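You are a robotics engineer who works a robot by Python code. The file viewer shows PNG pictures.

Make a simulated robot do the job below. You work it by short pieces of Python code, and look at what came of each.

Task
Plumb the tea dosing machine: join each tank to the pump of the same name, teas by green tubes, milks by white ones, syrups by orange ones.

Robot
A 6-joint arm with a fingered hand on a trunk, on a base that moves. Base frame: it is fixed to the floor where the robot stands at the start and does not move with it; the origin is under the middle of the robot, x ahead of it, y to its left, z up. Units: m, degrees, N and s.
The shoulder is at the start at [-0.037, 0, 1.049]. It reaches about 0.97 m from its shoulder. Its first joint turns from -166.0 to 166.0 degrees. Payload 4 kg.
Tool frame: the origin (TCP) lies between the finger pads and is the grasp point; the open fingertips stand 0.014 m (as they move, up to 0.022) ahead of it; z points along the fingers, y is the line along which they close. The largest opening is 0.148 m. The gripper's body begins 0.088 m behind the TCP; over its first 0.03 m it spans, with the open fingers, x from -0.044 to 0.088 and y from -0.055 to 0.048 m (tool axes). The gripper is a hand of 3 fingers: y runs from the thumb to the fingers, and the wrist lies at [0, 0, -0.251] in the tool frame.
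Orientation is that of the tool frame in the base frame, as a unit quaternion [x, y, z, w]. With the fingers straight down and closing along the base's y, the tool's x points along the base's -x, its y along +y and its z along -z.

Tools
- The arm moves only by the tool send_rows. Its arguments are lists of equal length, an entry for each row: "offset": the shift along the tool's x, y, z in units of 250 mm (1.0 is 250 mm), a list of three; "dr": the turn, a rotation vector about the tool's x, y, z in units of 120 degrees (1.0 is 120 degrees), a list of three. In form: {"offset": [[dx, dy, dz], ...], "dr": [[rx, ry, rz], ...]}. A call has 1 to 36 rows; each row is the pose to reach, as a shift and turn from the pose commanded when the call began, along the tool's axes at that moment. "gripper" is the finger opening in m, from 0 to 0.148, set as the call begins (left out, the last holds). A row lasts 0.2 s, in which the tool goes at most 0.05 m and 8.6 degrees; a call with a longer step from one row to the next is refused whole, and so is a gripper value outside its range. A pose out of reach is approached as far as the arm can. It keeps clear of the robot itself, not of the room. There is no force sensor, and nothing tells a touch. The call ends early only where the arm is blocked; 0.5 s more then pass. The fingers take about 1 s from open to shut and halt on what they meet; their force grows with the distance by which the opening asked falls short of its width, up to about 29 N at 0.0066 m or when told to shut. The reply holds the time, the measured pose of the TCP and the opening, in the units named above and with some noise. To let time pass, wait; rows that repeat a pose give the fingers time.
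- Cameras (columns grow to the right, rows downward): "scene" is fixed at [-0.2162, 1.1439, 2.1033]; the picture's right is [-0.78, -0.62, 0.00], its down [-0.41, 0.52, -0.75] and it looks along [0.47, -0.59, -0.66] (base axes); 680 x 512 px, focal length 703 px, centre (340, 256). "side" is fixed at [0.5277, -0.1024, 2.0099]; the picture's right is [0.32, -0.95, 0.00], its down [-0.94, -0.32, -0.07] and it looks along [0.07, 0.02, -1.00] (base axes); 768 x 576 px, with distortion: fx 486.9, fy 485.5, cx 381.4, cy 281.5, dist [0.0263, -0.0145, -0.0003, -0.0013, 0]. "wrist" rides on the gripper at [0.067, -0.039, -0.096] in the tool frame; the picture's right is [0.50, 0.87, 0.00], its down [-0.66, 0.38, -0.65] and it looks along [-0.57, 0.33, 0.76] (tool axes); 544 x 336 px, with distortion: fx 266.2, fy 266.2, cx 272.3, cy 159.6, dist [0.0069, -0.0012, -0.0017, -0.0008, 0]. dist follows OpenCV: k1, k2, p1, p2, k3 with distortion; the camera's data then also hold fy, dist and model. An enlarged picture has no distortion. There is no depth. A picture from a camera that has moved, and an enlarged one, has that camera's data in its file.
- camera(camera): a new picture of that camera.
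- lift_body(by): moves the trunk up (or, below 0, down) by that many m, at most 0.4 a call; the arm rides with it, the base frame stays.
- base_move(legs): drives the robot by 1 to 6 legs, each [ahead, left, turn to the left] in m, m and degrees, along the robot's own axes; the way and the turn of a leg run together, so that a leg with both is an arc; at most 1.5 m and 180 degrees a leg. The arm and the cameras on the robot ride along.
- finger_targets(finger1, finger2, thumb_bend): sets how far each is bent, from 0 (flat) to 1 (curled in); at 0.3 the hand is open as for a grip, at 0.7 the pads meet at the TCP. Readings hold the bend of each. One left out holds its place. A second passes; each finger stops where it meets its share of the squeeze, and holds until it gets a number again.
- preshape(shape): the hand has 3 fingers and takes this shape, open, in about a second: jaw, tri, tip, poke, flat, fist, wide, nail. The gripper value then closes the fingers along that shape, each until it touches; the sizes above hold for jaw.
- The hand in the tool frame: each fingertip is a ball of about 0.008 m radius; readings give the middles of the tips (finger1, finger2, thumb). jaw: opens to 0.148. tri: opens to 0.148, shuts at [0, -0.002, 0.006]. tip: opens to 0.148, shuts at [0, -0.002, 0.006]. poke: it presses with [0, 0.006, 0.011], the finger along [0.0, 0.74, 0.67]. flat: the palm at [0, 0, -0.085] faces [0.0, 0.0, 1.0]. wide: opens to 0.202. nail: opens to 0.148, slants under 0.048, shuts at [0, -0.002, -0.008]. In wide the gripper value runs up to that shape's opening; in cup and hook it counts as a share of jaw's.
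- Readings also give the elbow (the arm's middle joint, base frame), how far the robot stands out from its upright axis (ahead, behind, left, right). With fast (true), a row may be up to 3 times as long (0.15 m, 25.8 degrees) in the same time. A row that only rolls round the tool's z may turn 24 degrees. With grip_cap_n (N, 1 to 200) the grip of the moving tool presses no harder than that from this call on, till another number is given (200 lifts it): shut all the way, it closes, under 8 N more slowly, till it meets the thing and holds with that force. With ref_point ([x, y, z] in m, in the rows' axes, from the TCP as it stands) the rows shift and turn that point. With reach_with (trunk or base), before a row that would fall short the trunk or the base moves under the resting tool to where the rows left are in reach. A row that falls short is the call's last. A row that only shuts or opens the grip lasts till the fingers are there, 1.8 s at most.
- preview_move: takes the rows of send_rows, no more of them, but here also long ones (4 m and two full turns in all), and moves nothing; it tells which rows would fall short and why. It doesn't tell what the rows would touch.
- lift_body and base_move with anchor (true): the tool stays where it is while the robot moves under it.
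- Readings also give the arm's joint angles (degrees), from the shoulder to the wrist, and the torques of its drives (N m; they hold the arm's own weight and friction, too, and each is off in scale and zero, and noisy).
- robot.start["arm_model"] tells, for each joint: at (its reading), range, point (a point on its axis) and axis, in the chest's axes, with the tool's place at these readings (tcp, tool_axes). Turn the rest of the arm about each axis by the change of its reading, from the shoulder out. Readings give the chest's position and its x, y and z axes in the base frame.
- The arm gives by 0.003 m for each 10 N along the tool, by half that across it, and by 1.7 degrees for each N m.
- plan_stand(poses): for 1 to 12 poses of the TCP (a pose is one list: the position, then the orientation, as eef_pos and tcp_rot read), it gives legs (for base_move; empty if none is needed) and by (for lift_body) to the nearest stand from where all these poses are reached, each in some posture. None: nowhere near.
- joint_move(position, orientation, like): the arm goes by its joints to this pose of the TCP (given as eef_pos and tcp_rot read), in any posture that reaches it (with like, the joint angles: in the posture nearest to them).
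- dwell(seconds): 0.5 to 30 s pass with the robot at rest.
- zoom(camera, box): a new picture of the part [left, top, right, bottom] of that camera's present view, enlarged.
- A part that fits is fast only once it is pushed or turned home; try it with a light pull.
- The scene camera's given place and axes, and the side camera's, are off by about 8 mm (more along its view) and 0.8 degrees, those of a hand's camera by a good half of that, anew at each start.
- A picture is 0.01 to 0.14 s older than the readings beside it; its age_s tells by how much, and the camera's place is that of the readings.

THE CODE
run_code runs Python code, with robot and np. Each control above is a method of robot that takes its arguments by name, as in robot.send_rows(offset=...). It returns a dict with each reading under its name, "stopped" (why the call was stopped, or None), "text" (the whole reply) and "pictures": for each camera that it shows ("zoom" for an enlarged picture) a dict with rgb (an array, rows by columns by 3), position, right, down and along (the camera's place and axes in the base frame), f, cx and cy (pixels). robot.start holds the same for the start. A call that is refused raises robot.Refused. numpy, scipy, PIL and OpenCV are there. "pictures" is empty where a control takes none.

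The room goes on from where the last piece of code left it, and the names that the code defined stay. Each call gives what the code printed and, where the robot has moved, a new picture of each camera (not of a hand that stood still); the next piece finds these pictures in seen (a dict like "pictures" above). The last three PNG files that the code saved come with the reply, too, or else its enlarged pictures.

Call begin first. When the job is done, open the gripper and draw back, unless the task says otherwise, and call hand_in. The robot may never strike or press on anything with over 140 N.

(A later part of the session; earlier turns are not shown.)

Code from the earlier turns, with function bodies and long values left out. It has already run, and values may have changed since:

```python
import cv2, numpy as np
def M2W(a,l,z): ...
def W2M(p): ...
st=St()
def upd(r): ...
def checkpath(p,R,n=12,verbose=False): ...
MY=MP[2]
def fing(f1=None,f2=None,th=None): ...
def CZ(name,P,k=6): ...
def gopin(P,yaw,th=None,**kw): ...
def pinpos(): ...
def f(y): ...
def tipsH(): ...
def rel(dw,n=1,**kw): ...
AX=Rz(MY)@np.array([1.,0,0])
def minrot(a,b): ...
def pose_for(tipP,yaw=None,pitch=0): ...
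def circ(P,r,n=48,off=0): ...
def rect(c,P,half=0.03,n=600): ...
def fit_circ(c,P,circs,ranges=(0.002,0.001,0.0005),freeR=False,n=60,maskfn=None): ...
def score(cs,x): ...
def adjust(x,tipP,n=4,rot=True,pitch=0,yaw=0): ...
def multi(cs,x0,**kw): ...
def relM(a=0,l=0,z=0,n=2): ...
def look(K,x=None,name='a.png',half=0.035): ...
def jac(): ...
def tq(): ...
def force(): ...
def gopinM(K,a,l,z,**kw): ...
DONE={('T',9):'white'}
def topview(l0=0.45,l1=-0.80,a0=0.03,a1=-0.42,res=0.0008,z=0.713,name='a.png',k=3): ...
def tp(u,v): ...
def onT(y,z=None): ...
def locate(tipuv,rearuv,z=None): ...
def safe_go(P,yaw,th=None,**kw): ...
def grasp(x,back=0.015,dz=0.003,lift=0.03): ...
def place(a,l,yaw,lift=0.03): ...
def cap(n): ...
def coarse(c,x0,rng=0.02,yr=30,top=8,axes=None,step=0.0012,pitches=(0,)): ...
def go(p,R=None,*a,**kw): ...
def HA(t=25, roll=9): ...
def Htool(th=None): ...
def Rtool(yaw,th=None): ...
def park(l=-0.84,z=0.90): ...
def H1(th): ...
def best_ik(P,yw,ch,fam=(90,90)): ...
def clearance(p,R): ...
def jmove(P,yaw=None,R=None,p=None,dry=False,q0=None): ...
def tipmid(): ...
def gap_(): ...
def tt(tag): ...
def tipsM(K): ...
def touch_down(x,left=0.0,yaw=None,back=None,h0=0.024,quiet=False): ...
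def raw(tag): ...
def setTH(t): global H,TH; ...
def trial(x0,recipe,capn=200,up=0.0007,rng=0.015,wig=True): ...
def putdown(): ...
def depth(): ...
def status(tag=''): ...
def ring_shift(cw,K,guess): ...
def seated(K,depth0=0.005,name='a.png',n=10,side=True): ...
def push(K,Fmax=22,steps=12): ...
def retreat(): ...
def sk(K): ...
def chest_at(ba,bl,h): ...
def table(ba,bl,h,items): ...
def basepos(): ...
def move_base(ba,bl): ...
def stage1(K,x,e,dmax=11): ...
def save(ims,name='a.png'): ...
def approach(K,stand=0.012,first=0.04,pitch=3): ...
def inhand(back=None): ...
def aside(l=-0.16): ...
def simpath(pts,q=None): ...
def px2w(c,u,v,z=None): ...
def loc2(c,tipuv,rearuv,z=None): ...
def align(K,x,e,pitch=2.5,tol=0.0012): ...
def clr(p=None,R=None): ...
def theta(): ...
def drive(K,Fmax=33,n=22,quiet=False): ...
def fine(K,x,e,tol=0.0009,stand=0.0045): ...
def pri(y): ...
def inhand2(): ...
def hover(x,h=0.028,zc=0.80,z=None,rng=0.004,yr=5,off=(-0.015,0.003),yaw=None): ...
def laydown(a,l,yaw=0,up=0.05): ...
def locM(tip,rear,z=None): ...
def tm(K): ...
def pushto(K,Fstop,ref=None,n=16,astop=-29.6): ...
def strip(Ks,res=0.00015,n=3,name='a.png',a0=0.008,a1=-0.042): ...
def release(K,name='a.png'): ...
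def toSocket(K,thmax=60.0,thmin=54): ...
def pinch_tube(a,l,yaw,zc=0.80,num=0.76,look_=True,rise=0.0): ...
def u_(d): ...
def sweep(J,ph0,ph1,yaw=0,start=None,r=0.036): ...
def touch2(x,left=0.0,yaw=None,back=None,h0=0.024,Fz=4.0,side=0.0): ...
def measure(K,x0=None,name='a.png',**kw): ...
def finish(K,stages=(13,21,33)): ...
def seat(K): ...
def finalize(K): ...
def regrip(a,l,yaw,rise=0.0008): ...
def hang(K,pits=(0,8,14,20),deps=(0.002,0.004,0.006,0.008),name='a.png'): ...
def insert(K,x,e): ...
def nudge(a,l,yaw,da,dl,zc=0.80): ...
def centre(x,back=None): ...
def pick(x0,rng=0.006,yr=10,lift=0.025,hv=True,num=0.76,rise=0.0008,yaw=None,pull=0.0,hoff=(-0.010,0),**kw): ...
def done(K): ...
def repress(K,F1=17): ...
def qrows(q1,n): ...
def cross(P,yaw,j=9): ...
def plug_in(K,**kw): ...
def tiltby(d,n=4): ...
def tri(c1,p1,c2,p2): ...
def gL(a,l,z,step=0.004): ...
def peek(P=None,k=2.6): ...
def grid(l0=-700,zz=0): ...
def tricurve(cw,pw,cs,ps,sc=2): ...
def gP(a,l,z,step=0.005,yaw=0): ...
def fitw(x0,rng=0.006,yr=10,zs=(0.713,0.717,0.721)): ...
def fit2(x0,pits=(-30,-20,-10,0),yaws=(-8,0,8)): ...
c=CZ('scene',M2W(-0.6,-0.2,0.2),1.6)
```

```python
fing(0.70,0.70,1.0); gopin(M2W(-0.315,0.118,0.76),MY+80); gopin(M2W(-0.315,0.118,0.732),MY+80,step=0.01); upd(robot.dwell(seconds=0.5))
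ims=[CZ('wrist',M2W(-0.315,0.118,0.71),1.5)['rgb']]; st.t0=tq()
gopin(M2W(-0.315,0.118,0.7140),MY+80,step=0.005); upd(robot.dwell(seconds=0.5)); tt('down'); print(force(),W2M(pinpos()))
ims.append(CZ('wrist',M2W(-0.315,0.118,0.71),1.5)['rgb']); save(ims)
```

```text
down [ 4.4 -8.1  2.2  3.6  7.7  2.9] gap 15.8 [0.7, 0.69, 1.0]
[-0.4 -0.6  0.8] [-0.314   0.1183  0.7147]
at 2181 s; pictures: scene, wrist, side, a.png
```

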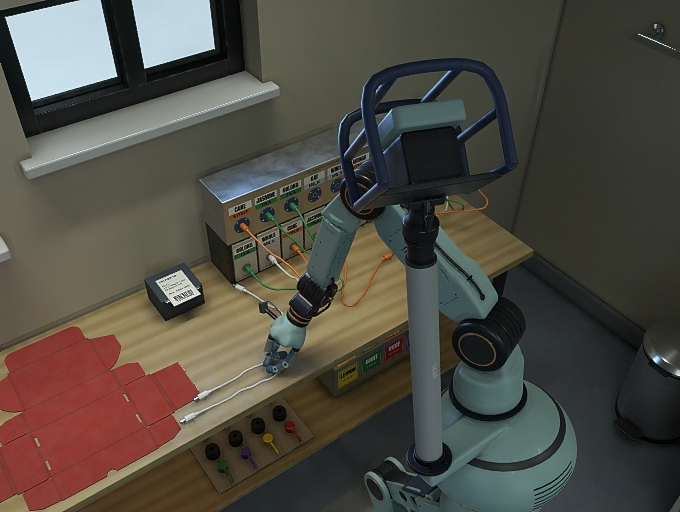

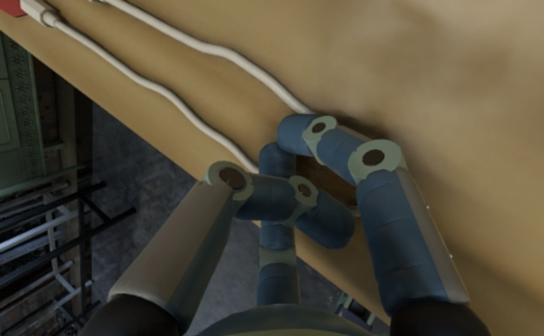

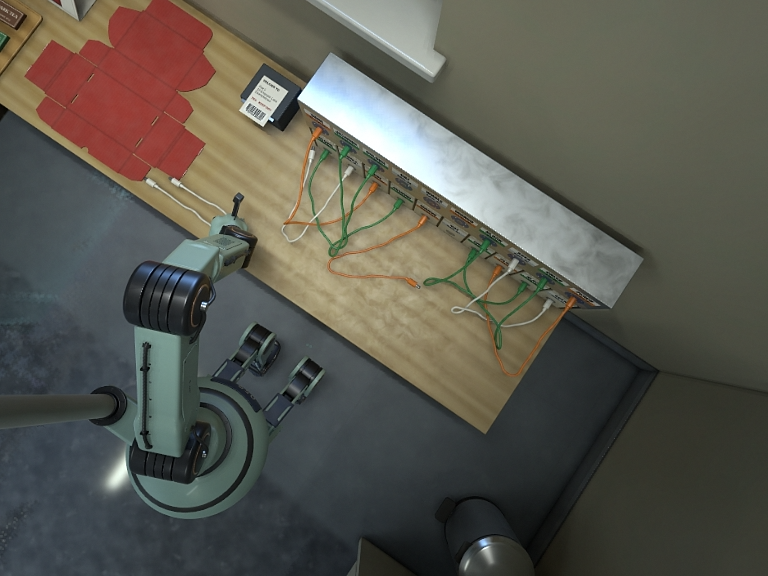

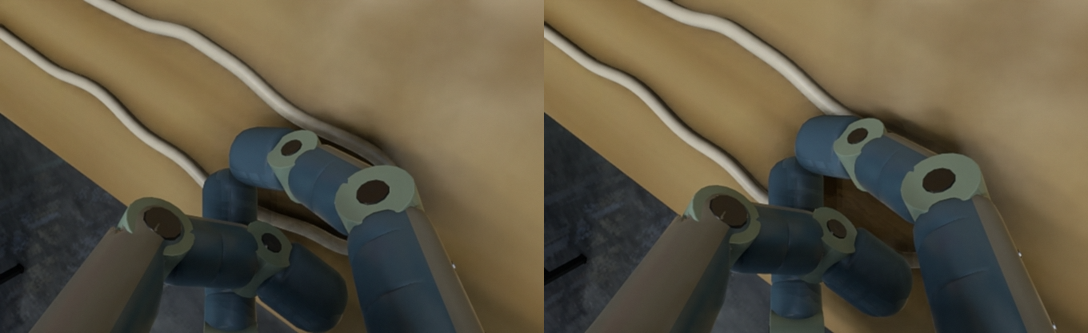

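```python
rel([0,0,-0.0015],1)
gopin(M2W(-0.316,0.04,0.7128),MY+80,step=0.008); print(W2M(pinpos()),tipsH()[:2,2])
gopin(M2W(-0.322,-0.06,0.7128),MY+78,step=0.01); print(W2M(pinpos()),tipsH()[:2,2])
topview(0.42,-0.15,-0.15,-0.40,0.0005,name='a.png');
```

```text
[-0.3165  0.038   0.7132] [2.2 2.9]
[-0.3213 -0.0568  0.7128] [2.7 2.9]
at 2187 s; pictures: scene, wrist, side, a.png
```

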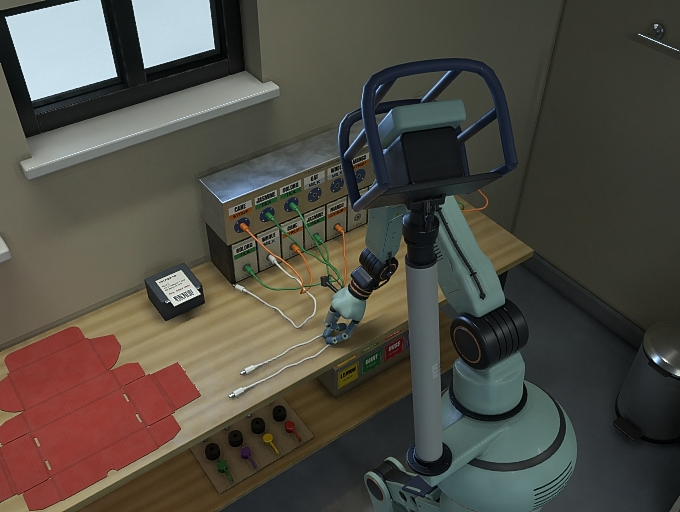

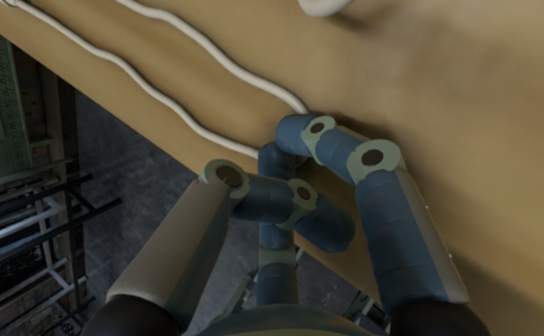

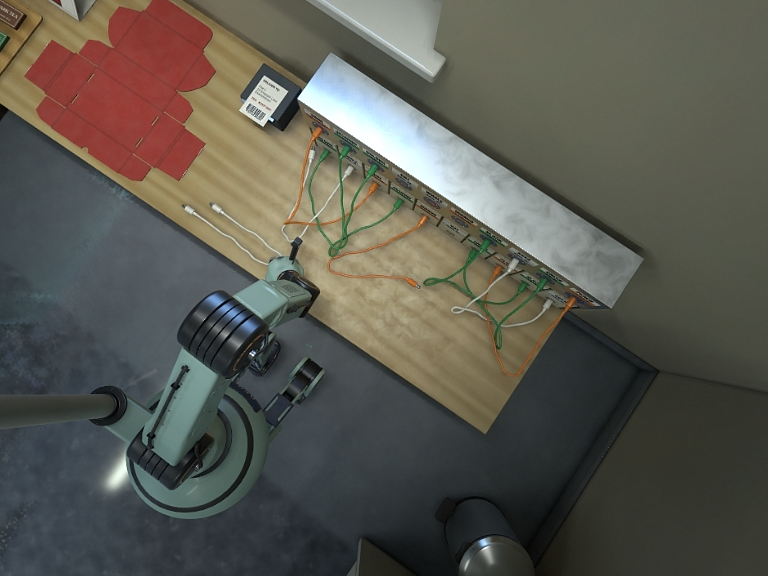

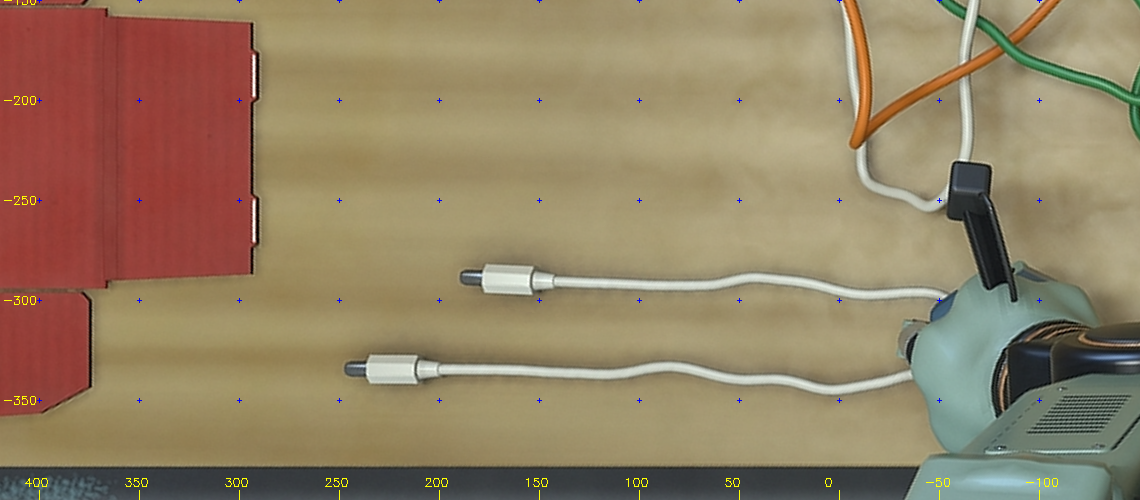

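```python
pts=[(-0.325,-0.20,0.7128,75),(-0.325,-0.36,0.7128,72),(-0.325,-0.52,0.7128,68)]
simpath(pts)
for p_ in pts:
    gopin(M2W(*p_[:3]),MY+p_[3],step=0.012); print(W2M(pinpos()),tipsH()[:2,2])
relM(0,4,0); rel([0,0,0.06],4); gopin(M2W(-0.33,-0.54,0.86),MY+60)
topview(-0.10,-0.62,-0.05,-0.40,0.0005,name='a.png');
```

```text
(-0.325, -0.2, 0.7128, 75) [ 23.  36. 123.  70.  40.  17.] 0.0 min|J6| 34 clear 0.239
(-0.325, -0.36, 0.7128, 72) [ 40.  42. 107.  52.  50.  24.] 0.0 min|J6| 41 clear 0.241
(-0.325, -0.52, 0.7128, 68) [52. 54. 81. 41. 65. 32.] 0.0 min|J6| 52 clear 0.243
[-0.3251 -0.2003  0.7134] [2.4 2.9]
[-0.3242 -0.3604  0.7122] [3.2 3.8]
[-0.3255 -0.5219  0.7127] [2.5 2.1]
at 2200 s; pictures: scene, wrist, side, a.png
```

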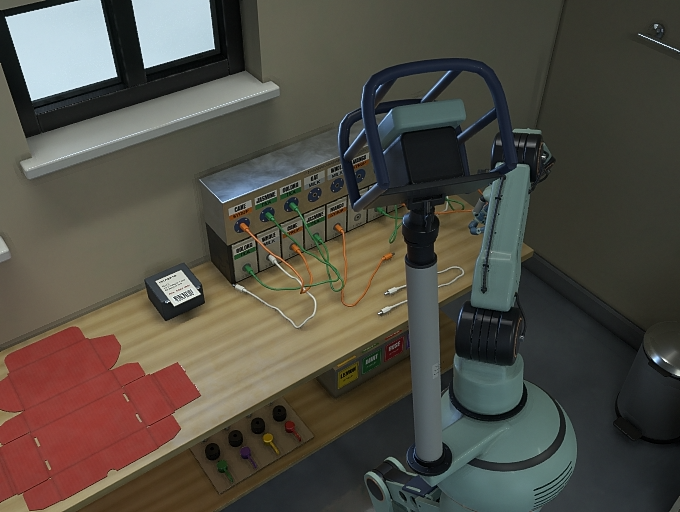

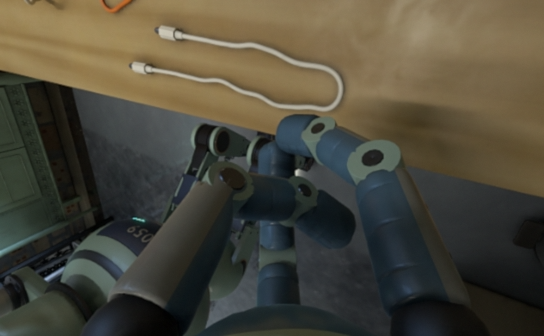

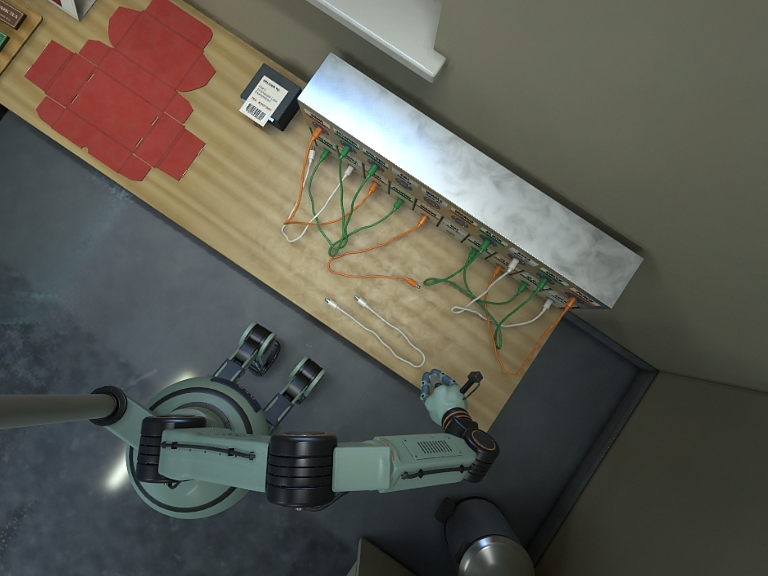

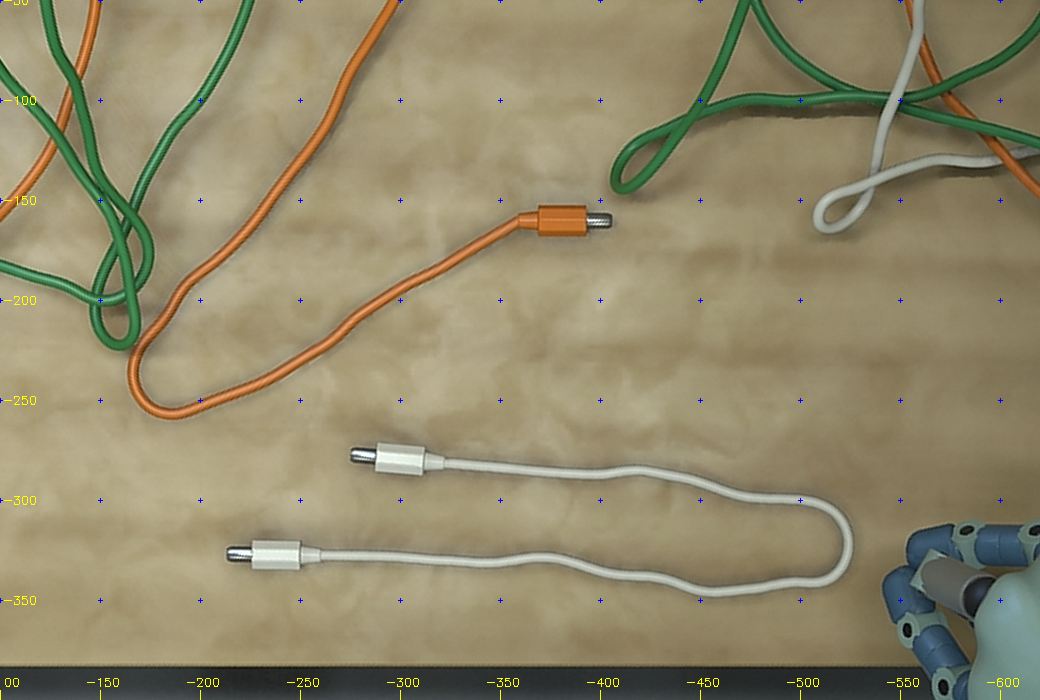

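```python
x=locate((227,555),(301,555)); xg=x.copy()
pts=[(-0.30,-0.27,0.78,70),(-0.22,-0.31,0.78,35),(-0.13,-0.325,0.77,10),(-0.075,-0.34,0.762,3),(-0.07,-0.39,0.758,0),(-0.03,-0.39,0.754,0)]
simpath([(-0.327,-0.26,0.82,90),(-0.327,-0.256,0.713,90)]+pts)
gopin(M2W(-0.327,-0.27,0.83),xg[3]); x=pick(xg,lift=0.03,rng=0.007,yr=8)
```

```text
side [-0.3271 -0.2263  0.713 ] [89.1 -2.2  0.7] [(83, 0.86, 0.79)]
(-0.327, -0.26, 0.82, 90) [ 30.  25. 114.  41.  57.  30.] 0.0 min|J6| 57 clear 0.234
(-0.327, -0.256, 0.713, 90) [ 28.  39. 112.  48.  48.  20.] 0.0 min|J6| 48 clear 0.234
(-0.3, -0.27, 0.78, 70) [ 30.  29. 117.  56.  48.  32.] 0.0 min|J6| 48 clear 0.217
(-0.22, -0.31, 0.78, 35) [ 28.  30. 115.  77.  35.  48.] 0.0 min|J6| 35 clear 0.171
(-0.13, -0.325, 0.77, 10) [ 21.  35. 105.  88.  19.  68.] 0.0 min|J6| 19 clear 0.113
(-0.075, -0.34, 0.762, 3) [19. 40. 93. 72. 15. 92.] 0.0 min|J6| 15 clear 0.064
(-0.07, -0.39, 0.758, 0) [23. 43. 88. 66. 17. 98.] 0.0 min|J6| 15 clear 0.059
(-0.03, -0.39, 0.754, 0) [ 21.  48.  78.  50.  19. 115.] 0.0 min|J6| 17 clear 0.019
wrist [-0.3271 -0.2279  0.7131] [90.6 -0.  -2.5] [(66, 0.82, 0.68)] d [-1.6 -0.1  0.1] q [ 29.2  35.4 112.9  45.5  50.5  22.8]
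  down 5 [-0.7  1.1 -0.8] [  1.6 -12.9   2.6   1.7  12.2   2.5] [-0.6  1.2 -5.4] from [  0.5 -12.8   0.5   0.3  12.7   0.1]
  centre [-0.6  1.9 -0.4] yaw -1.9 [(70, 0.79, 0.68)]
  centre [ 0.1 -0.7  0.2] yaw -0.7 [(69, 0.81, 0.76)]
shut [ 4.5 -7.7  5.9  5.3 11.3  5.7] gap 19.0 [0.71, 0.7, 1.0]
lifted [ 4.5 -7.7  5.9  5.3 11.3  5.7] gap 19.0 [0.71, 0.7, 1.0]
in hand: yaw -2.1 pitch 1.4 roll 0.3 tips in plug [-30.8   2.1  -0.9] gap 19.0 [(65, 1.0, 0.77)]
at 2218 s; pictures: scene, wrist, side, a.png
```

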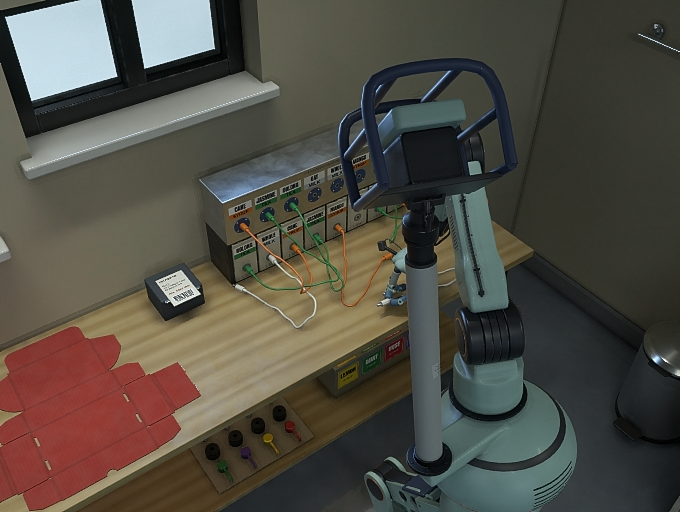

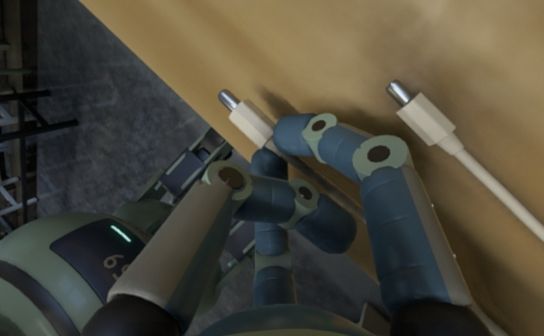

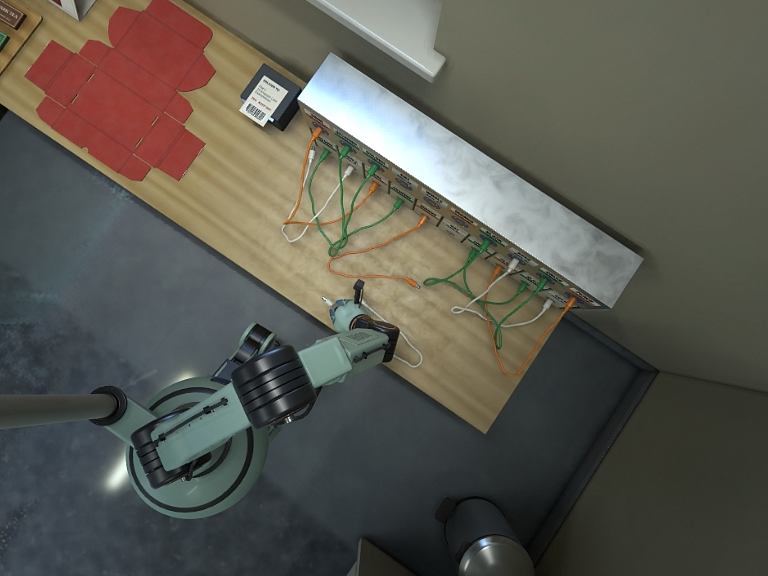

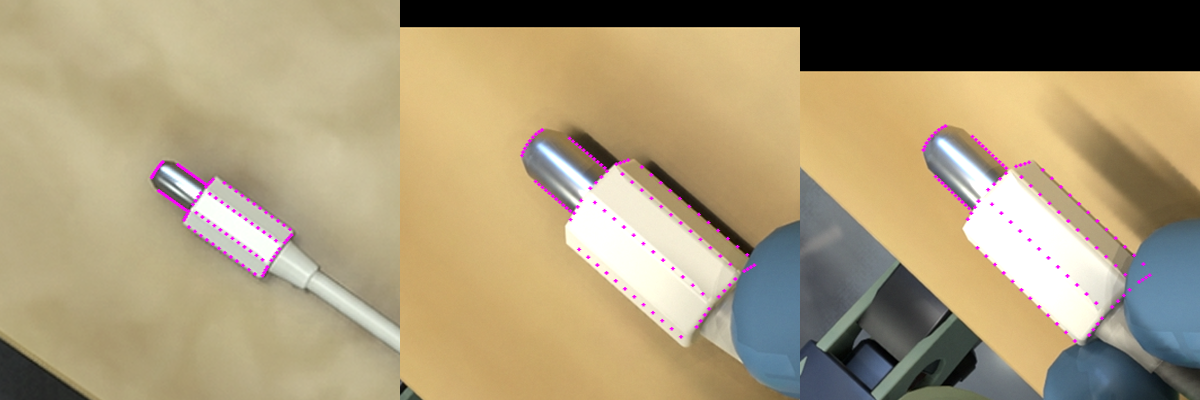

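```python
for p_ in [(-0.29,-0.275,0.765,70),(-0.22,-0.31,0.768,35),(-0.14,-0.328,0.768,12)]:
    gopin(M2W(*p_[:3]),MY+p_[3],step=0.012,astep=4); print(gap_())
upd(robot.dwell(seconds=0.5)); st.ims=[]; x=inhand(); topview(-0.10,-0.62,-0.02,-0.40,0.0006,name='b.png');
```

```text
19.0
19.0
19.0
in hand: yaw -1.1 pitch 2.3 roll -3.7 tips in plug [-30.4   1.8  -0. ] gap 19.0 [(65, 1.0, 0.75)]
at 2224 s; pictures: scene, wrist, side, a.png, b.png
```

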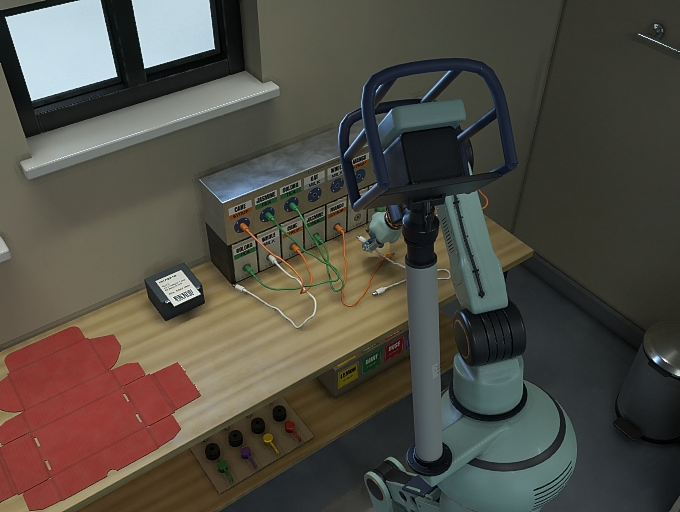

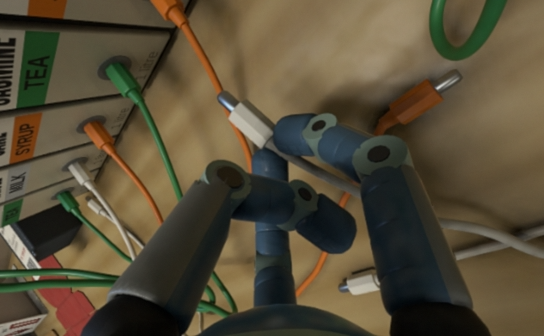

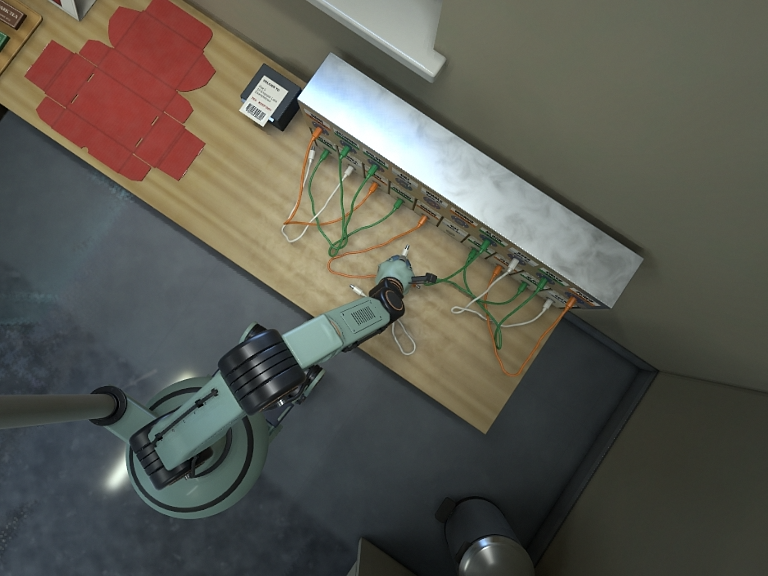

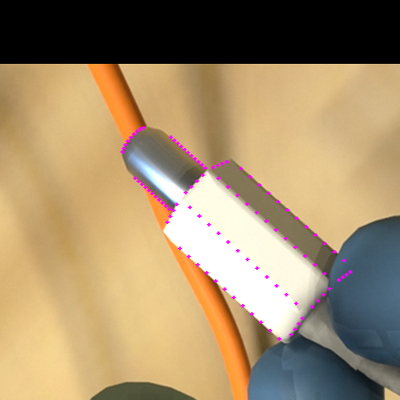

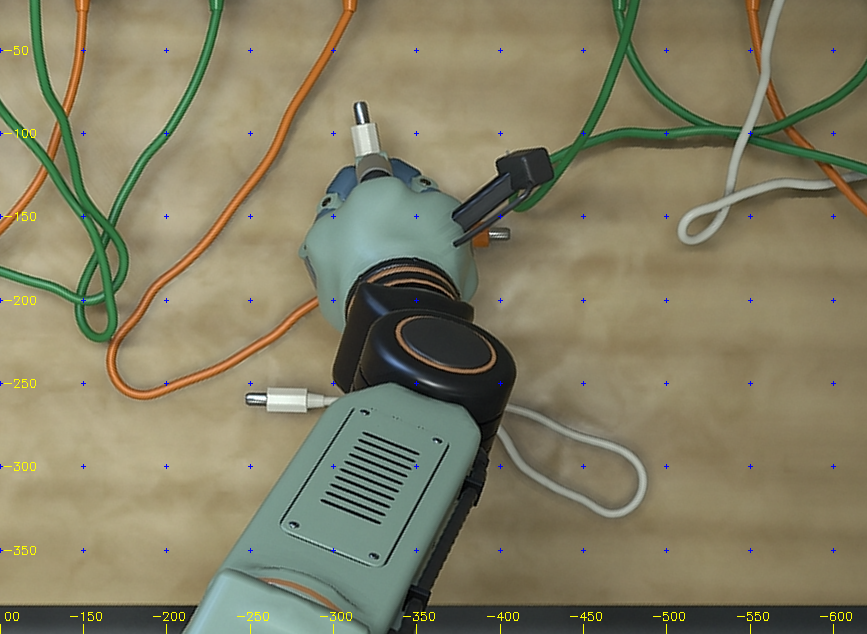

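```python
for p_ in [(-0.082,-0.345,0.764,3),(-0.078,-0.39,0.759,1)]:
    gopin(M2W(*p_[:3]),MY+p_[3],step=0.008,astep=4); print(gap_(),st.q)
upd(robot.dwell(seconds=0.5)); st.ims=[]; x=inhand(); c=CZ('scene',M2W(-0.07,-0.44,0.83),5); c2=CZ('side',M2W(-0.07,-0.44,0.83),6); save([c['rgb']],'b.png'); save([c2['rgb']],'c.png')
```

```text
19.0 [19.6 39.7 94.3 73.6 15.5 90. ]
19.0 [23.3 42.2 90.1 68.6 17.7 94.2]
in hand: yaw -2.3 pitch 1.9 roll -4.2 tips in plug [-30.2   1.4  -0.5] gap 19.0 [(65, 0.98, 0.75)]
at 2228 s; pictures: scene, wrist, side, a.png, b.png, c.png
```

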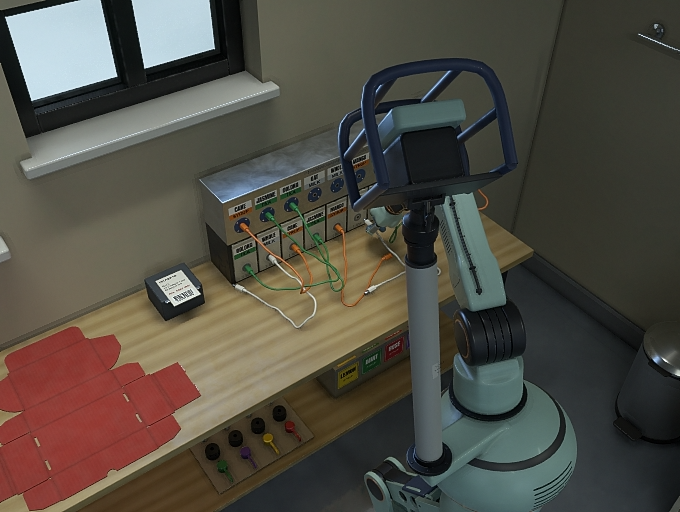

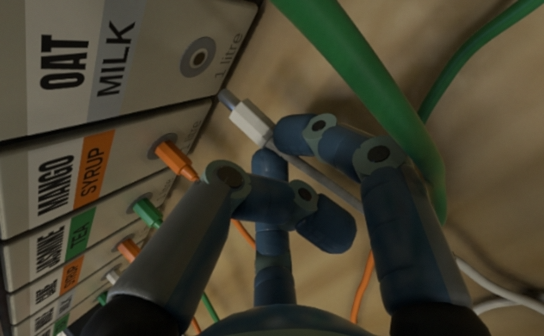

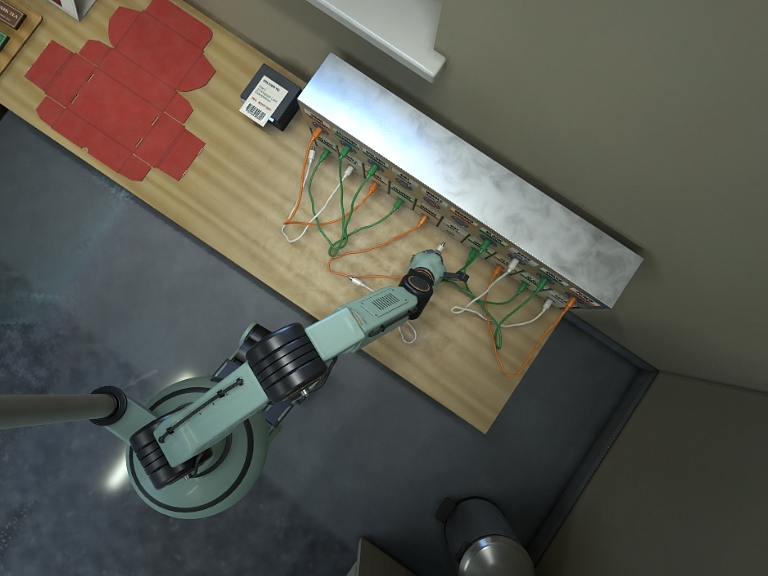

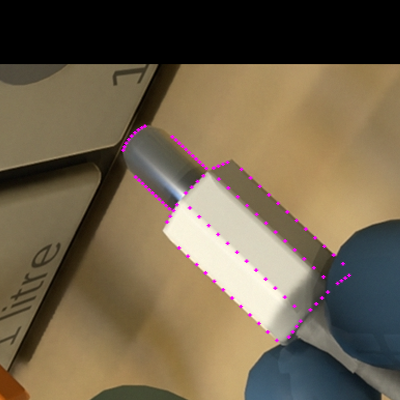

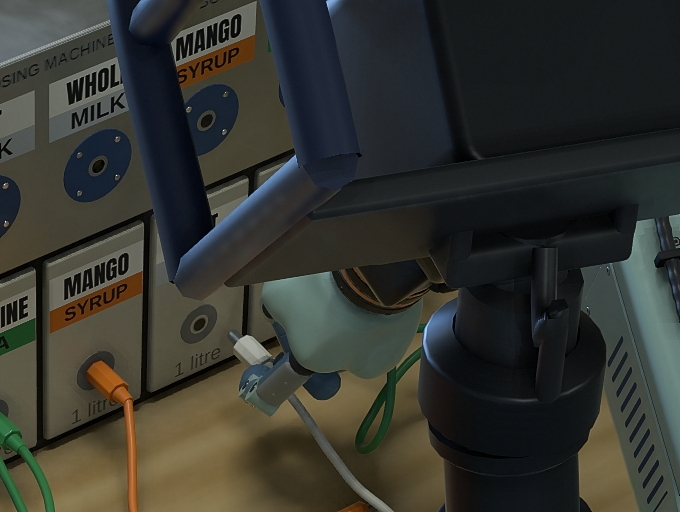

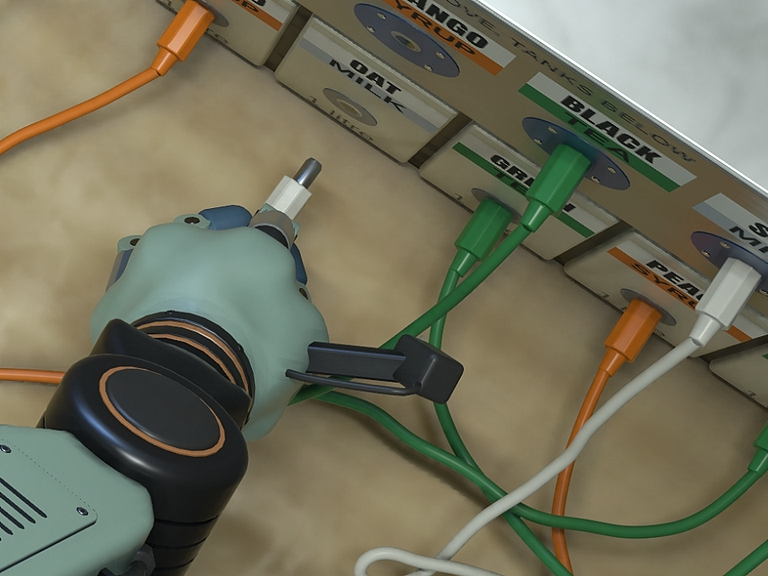

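```python
K=('T',5); x,e=toSocket(K); st.xe=(x,e); c2=CZ('side',M2W(-0.05,-0.44,0.85),8); save([c2['rgb']],'c.png')
```

```text
at socket [ 4.5 -7.7  5.9  5.6 10.5  6.2] gap 18.2 [0.71, 0.7, 1.0]
[22.8 45.8 84.9 64.4 18.8 97.8]
tip-socket mm [-11.46   0.83  -2.64] yaw 1.2 pitch -0.6 roll -4.5 [(65, 0.82, 0.66), (43, 0.74, 0.68)] hole True 0.96 wsh [0.2 0.2 0.2] wrist only [-11.6   0.2  -1.7] [0.6 0.1] 0.75
tip-socket mm [-5.94  0.58  0.73] yaw -1.4 pitch 0.5 roll -4.3 [(65, 0.94, 0.65), (43, 0.67, 0.64)] hole True 0.98 wsh [-0.4  0.3 -0. ] wrist only [-6.2  0.   1.5] [-1.6  0.5] 0.7
tip-socket mm [-4.63  0.98 -0.64] yaw -0.7 pitch -0.6 roll -5.1 [(65, 0.83, 0.62), (42, 0.69, 0.63)] hole True 0.97 wsh [-0.2  0.2 -0. ] wrist only [-4.5  0.6 -0.1] [-1.5  0.6] 0.7
tip-socket mm [-5.27  0.05  0.59] yaw -1.0 pitch 0.1 roll -4.5 [(65, 0.82, 0.61), (44, 0.66, 0.65)] hole True 0.96 wsh [0.3 0.3 0.4] wrist only [-5.5 -0.6  1.6] [-1.6  0.9] 0.71
[ 22.2  45.8  84.2  62.3  17.6 102.5] 56.8 0.2 True
at 2234 s; pictures: scene, wrist, side, a.png, c.png
```

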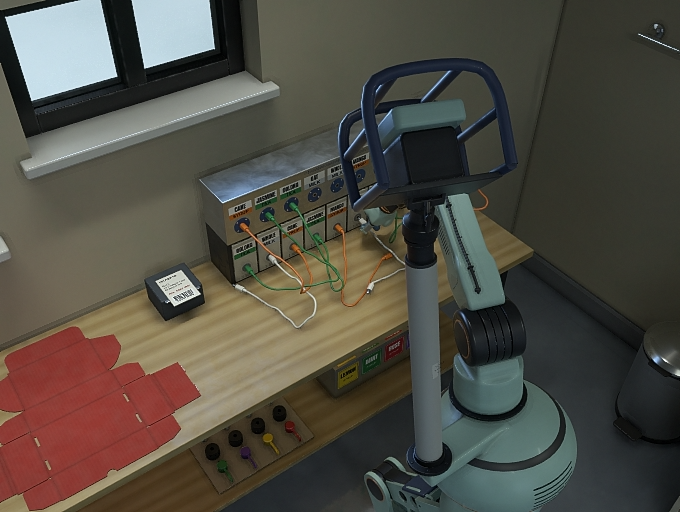

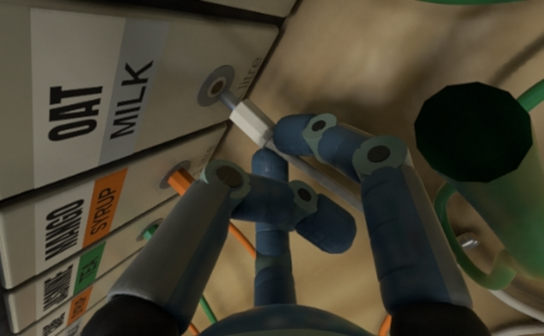

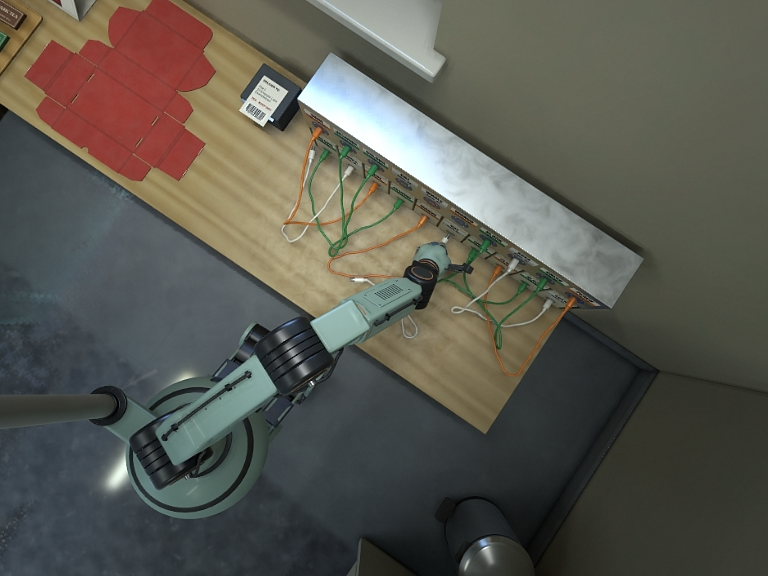

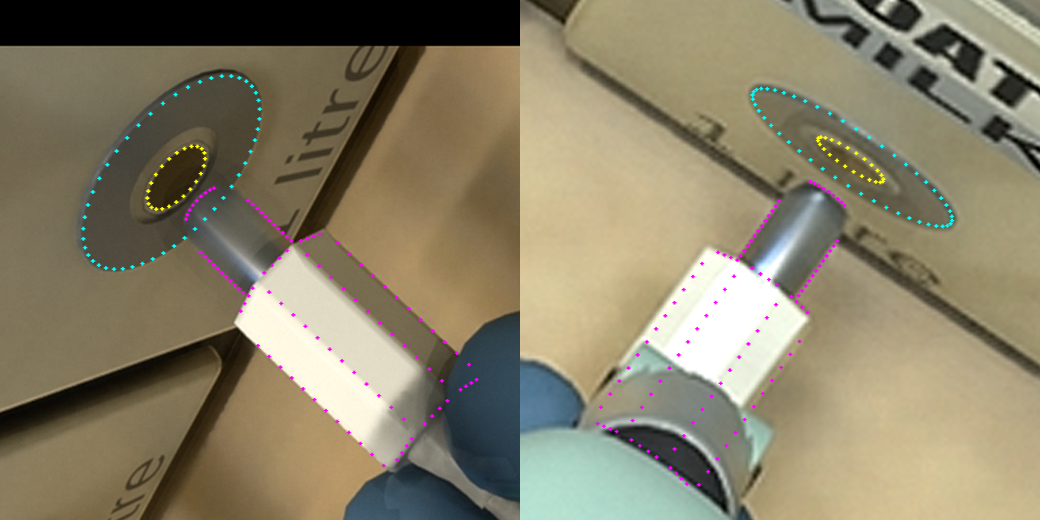

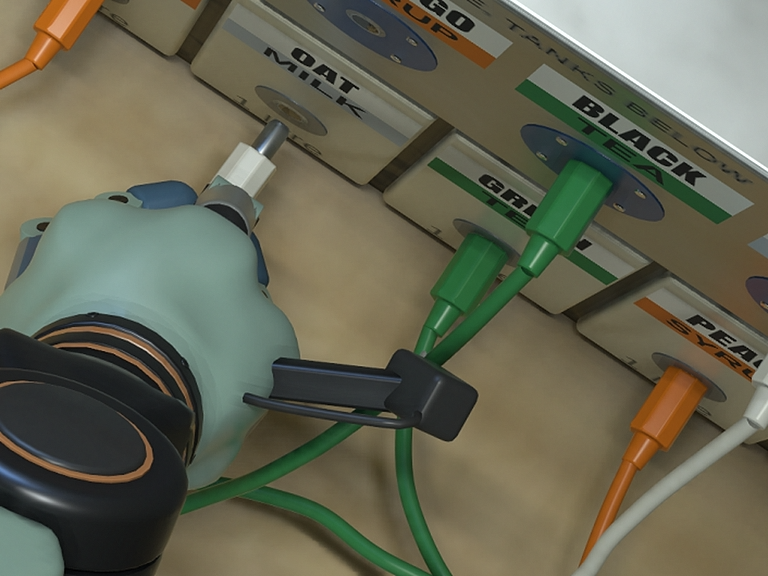

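```python
x,e=st.xe; cp=checkpath(st.p+0.035*AX,st.R,n=4); print(cp[-1].round(0))
x,g=insert(K,x,e); print(g,st.ok)
if not st.ok and 10.4<g<11.7 and st.qh>0.8 and force()[0]<4:
    relM(1.8,0,0); x,g=finish(K,stages=(7.5,13,20,27,33)); print(g,st.ok)
if st.ok: seat(K); x,C=hang(K,pits=(0,),deps=(0.013,))
```

```text
[ 21.  50.  75.  49.  20. 118.   0.]
tips in plug [-31.2   2.1   1.7]
a-41.7 l1.2 z1.4 g18.8 F[ 0.5  0.  -0.2] there
hang gap 12.4 [-0.5 -0.2 -5.9] [(34, 0.97)] cone [-42.4  -0.3   0.3] tips [-41.3   0.4   1. ] ring 0.67
UNSURE/NOT IN
12.352496115711283 False
at 2236 s; pictures: scene, wrist, side, a.png
```

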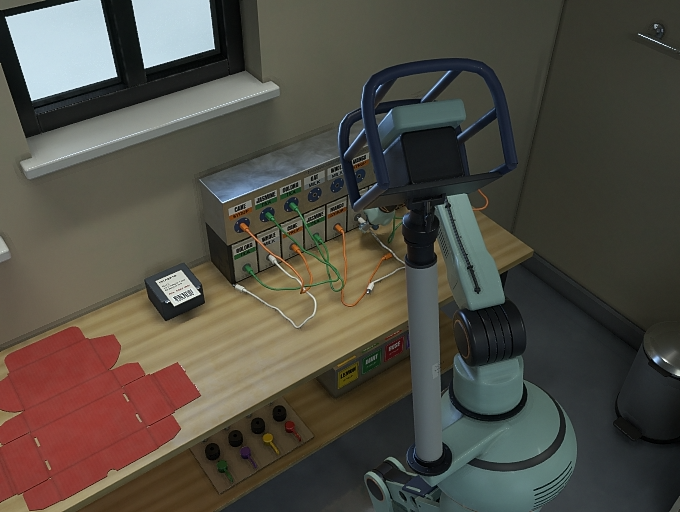

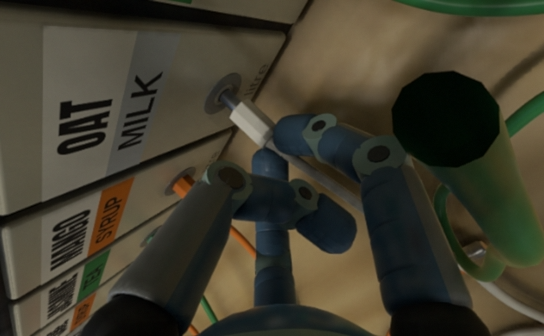

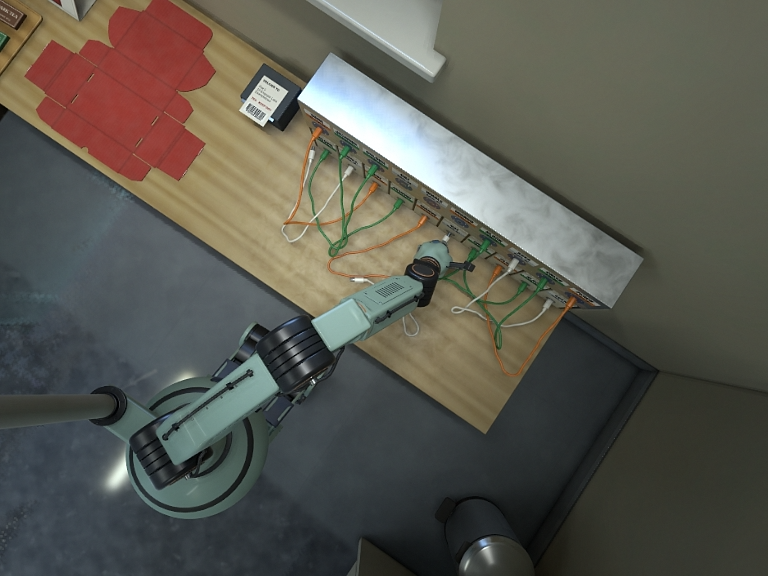

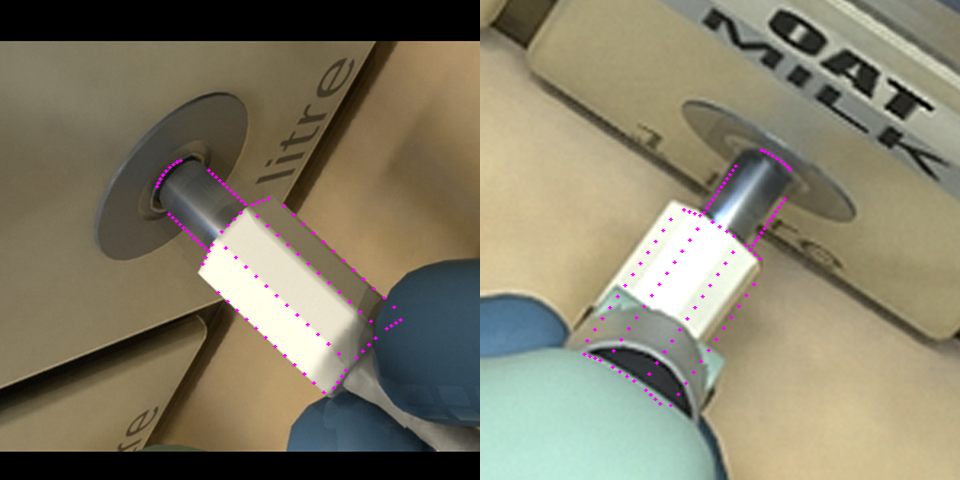

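```python
relM(2,-0.3,0); relM(2,0,0); print(force()); x,g=finish(K,stages=(7.5,13,20,27,33)); print(g,st.ok)
if st.ok: seat(K); x,C=hang(K,pits=(0,),deps=(0.013,))
```

```text
[ 2.9 -0.3  0.2]
hang gap 9.4 [-1.4  2.2 22.8] [(34, 0.97)] cone [-39.3   0.8  -1.7] tips [-40.4   0.4   0.2] ring 0.92
a-40.4 l0.3 z0.8 g18.4 F[ 3.7 -0.3  1.2] | a-36.0 l0.3 z0.8 g18.4 F[ 4.3 -0.2  0.6] | a-36.4 l0.3 z-0.1 g17.9 F[ 5.1 -0.2  1.3] | a-35.9 l-0.5 z-0.3 g18.3 F[ 8.1 -0.2  0.8] force
hang gap 4.9 [  0.4   2.7 -18.2] [(34, 0.94)] cone [-34.9  -0.5  -1.7] tips [-35.4  -0.5   0. ] ring 0.62
a-34.0 l-0.6 z0.4 g18.2 F[10.3  0.1  0.3] | a-32.0 l0.1 z0.0 g18.7 F[12.8 -0.1 -0.5] | a-33.7 l-1.8 z-0.5 g18.9 F[15.8 -0.1 -1. ] force
hang gap 4.1 [ 2.3  1.6 -6.7] [(36, 0.89)] cone [-34.1  -1.2  -1. ] tips [-33.5  -2.3  -0.8] ring 0.67
a-28.4 l-2.3 z-1.1 g17.5 F[13.4  0.  -0.6] there
hang gap 0.4 [  1.9   1.1 -10.3] [(32, 0.88)] cone [-30.3  -0.7  -0.4] tips [-28.6  -1.8  -0.8] ring 0.73
0.3518103715975586 True
seat tips [-27.9 -10.4   1.7 -28.9   8.2   1. ] gap 18.6 F [18.4 -0.2  0.3]
hang gap -0.2 [ 0.6  1.4 -4.7] [(35, 0.97)] cone [-29.8  -0.1  -0.5] tips [-29.   -1.1   1.2] ring 0.68
at 2247 s; pictures: scene, wrist, side, a.png
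```

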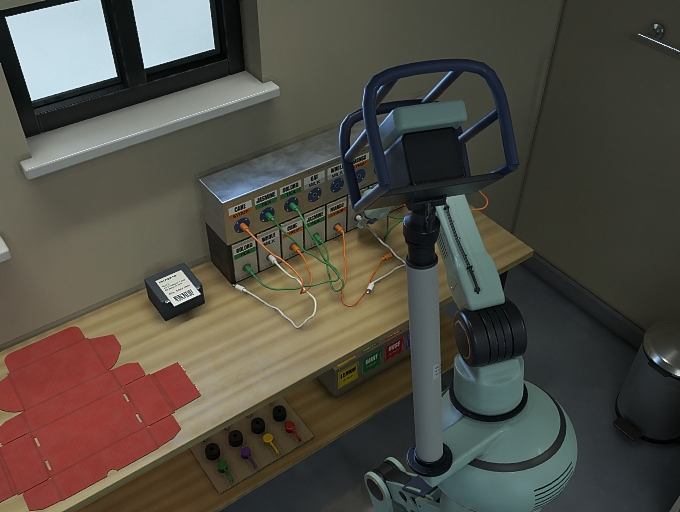

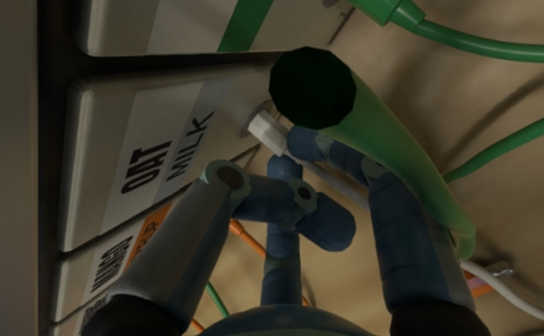

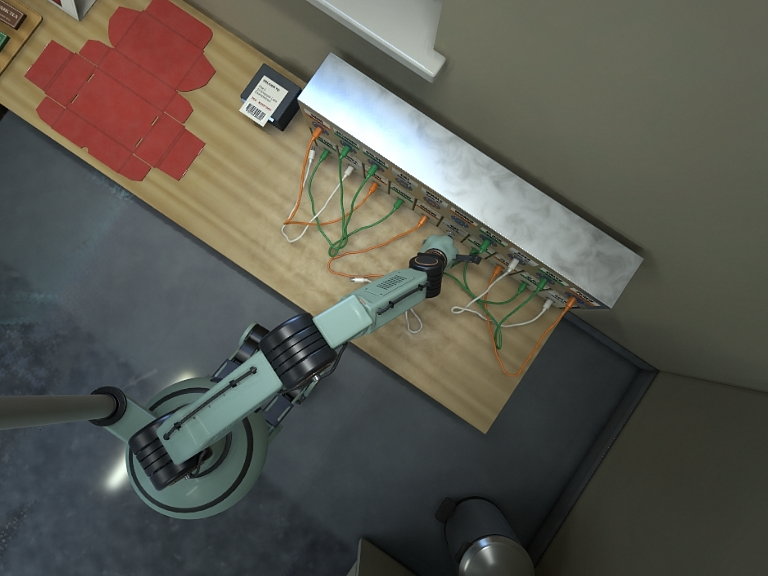

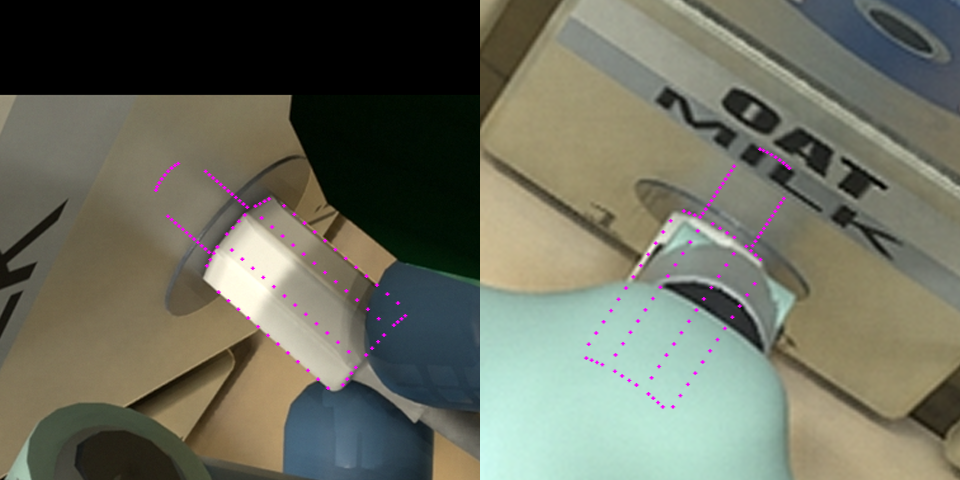

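```python
xs,gap=release(K,name=None); DONE[K]=round(gap*1000,1); st.off=None
gopinM(K,-80,0,12,step=0.008); gopinM(K,-95,20,50,step=0.01); gopin(M2W(-0.16,-0.38,0.92),MY+5); gopin(M2W(-0.32,-0.58,0.95),MY+30)
topview(0.10,-0.60,0.04,-0.40,0.0006,name='a.png'); strip([('T',4),('T',5),('T',6),('P',6),('T',8)],name='b.png');
```

```text
pull tips [-30.8 -10.1   5.5 -30.6   8.2   4.4] gap 18.3 F [-2.7  0.3  1.9]
('T', 5) gap mm -0.1 yaw -0.2 pitch 0.9 roll 0.1 [(36, 0.89), (36, 0.94)] ring 0.57 [ 0.3 -0.1  0.3]
at 2262 s; pictures: scene, wrist, side, a.png, b.png
```

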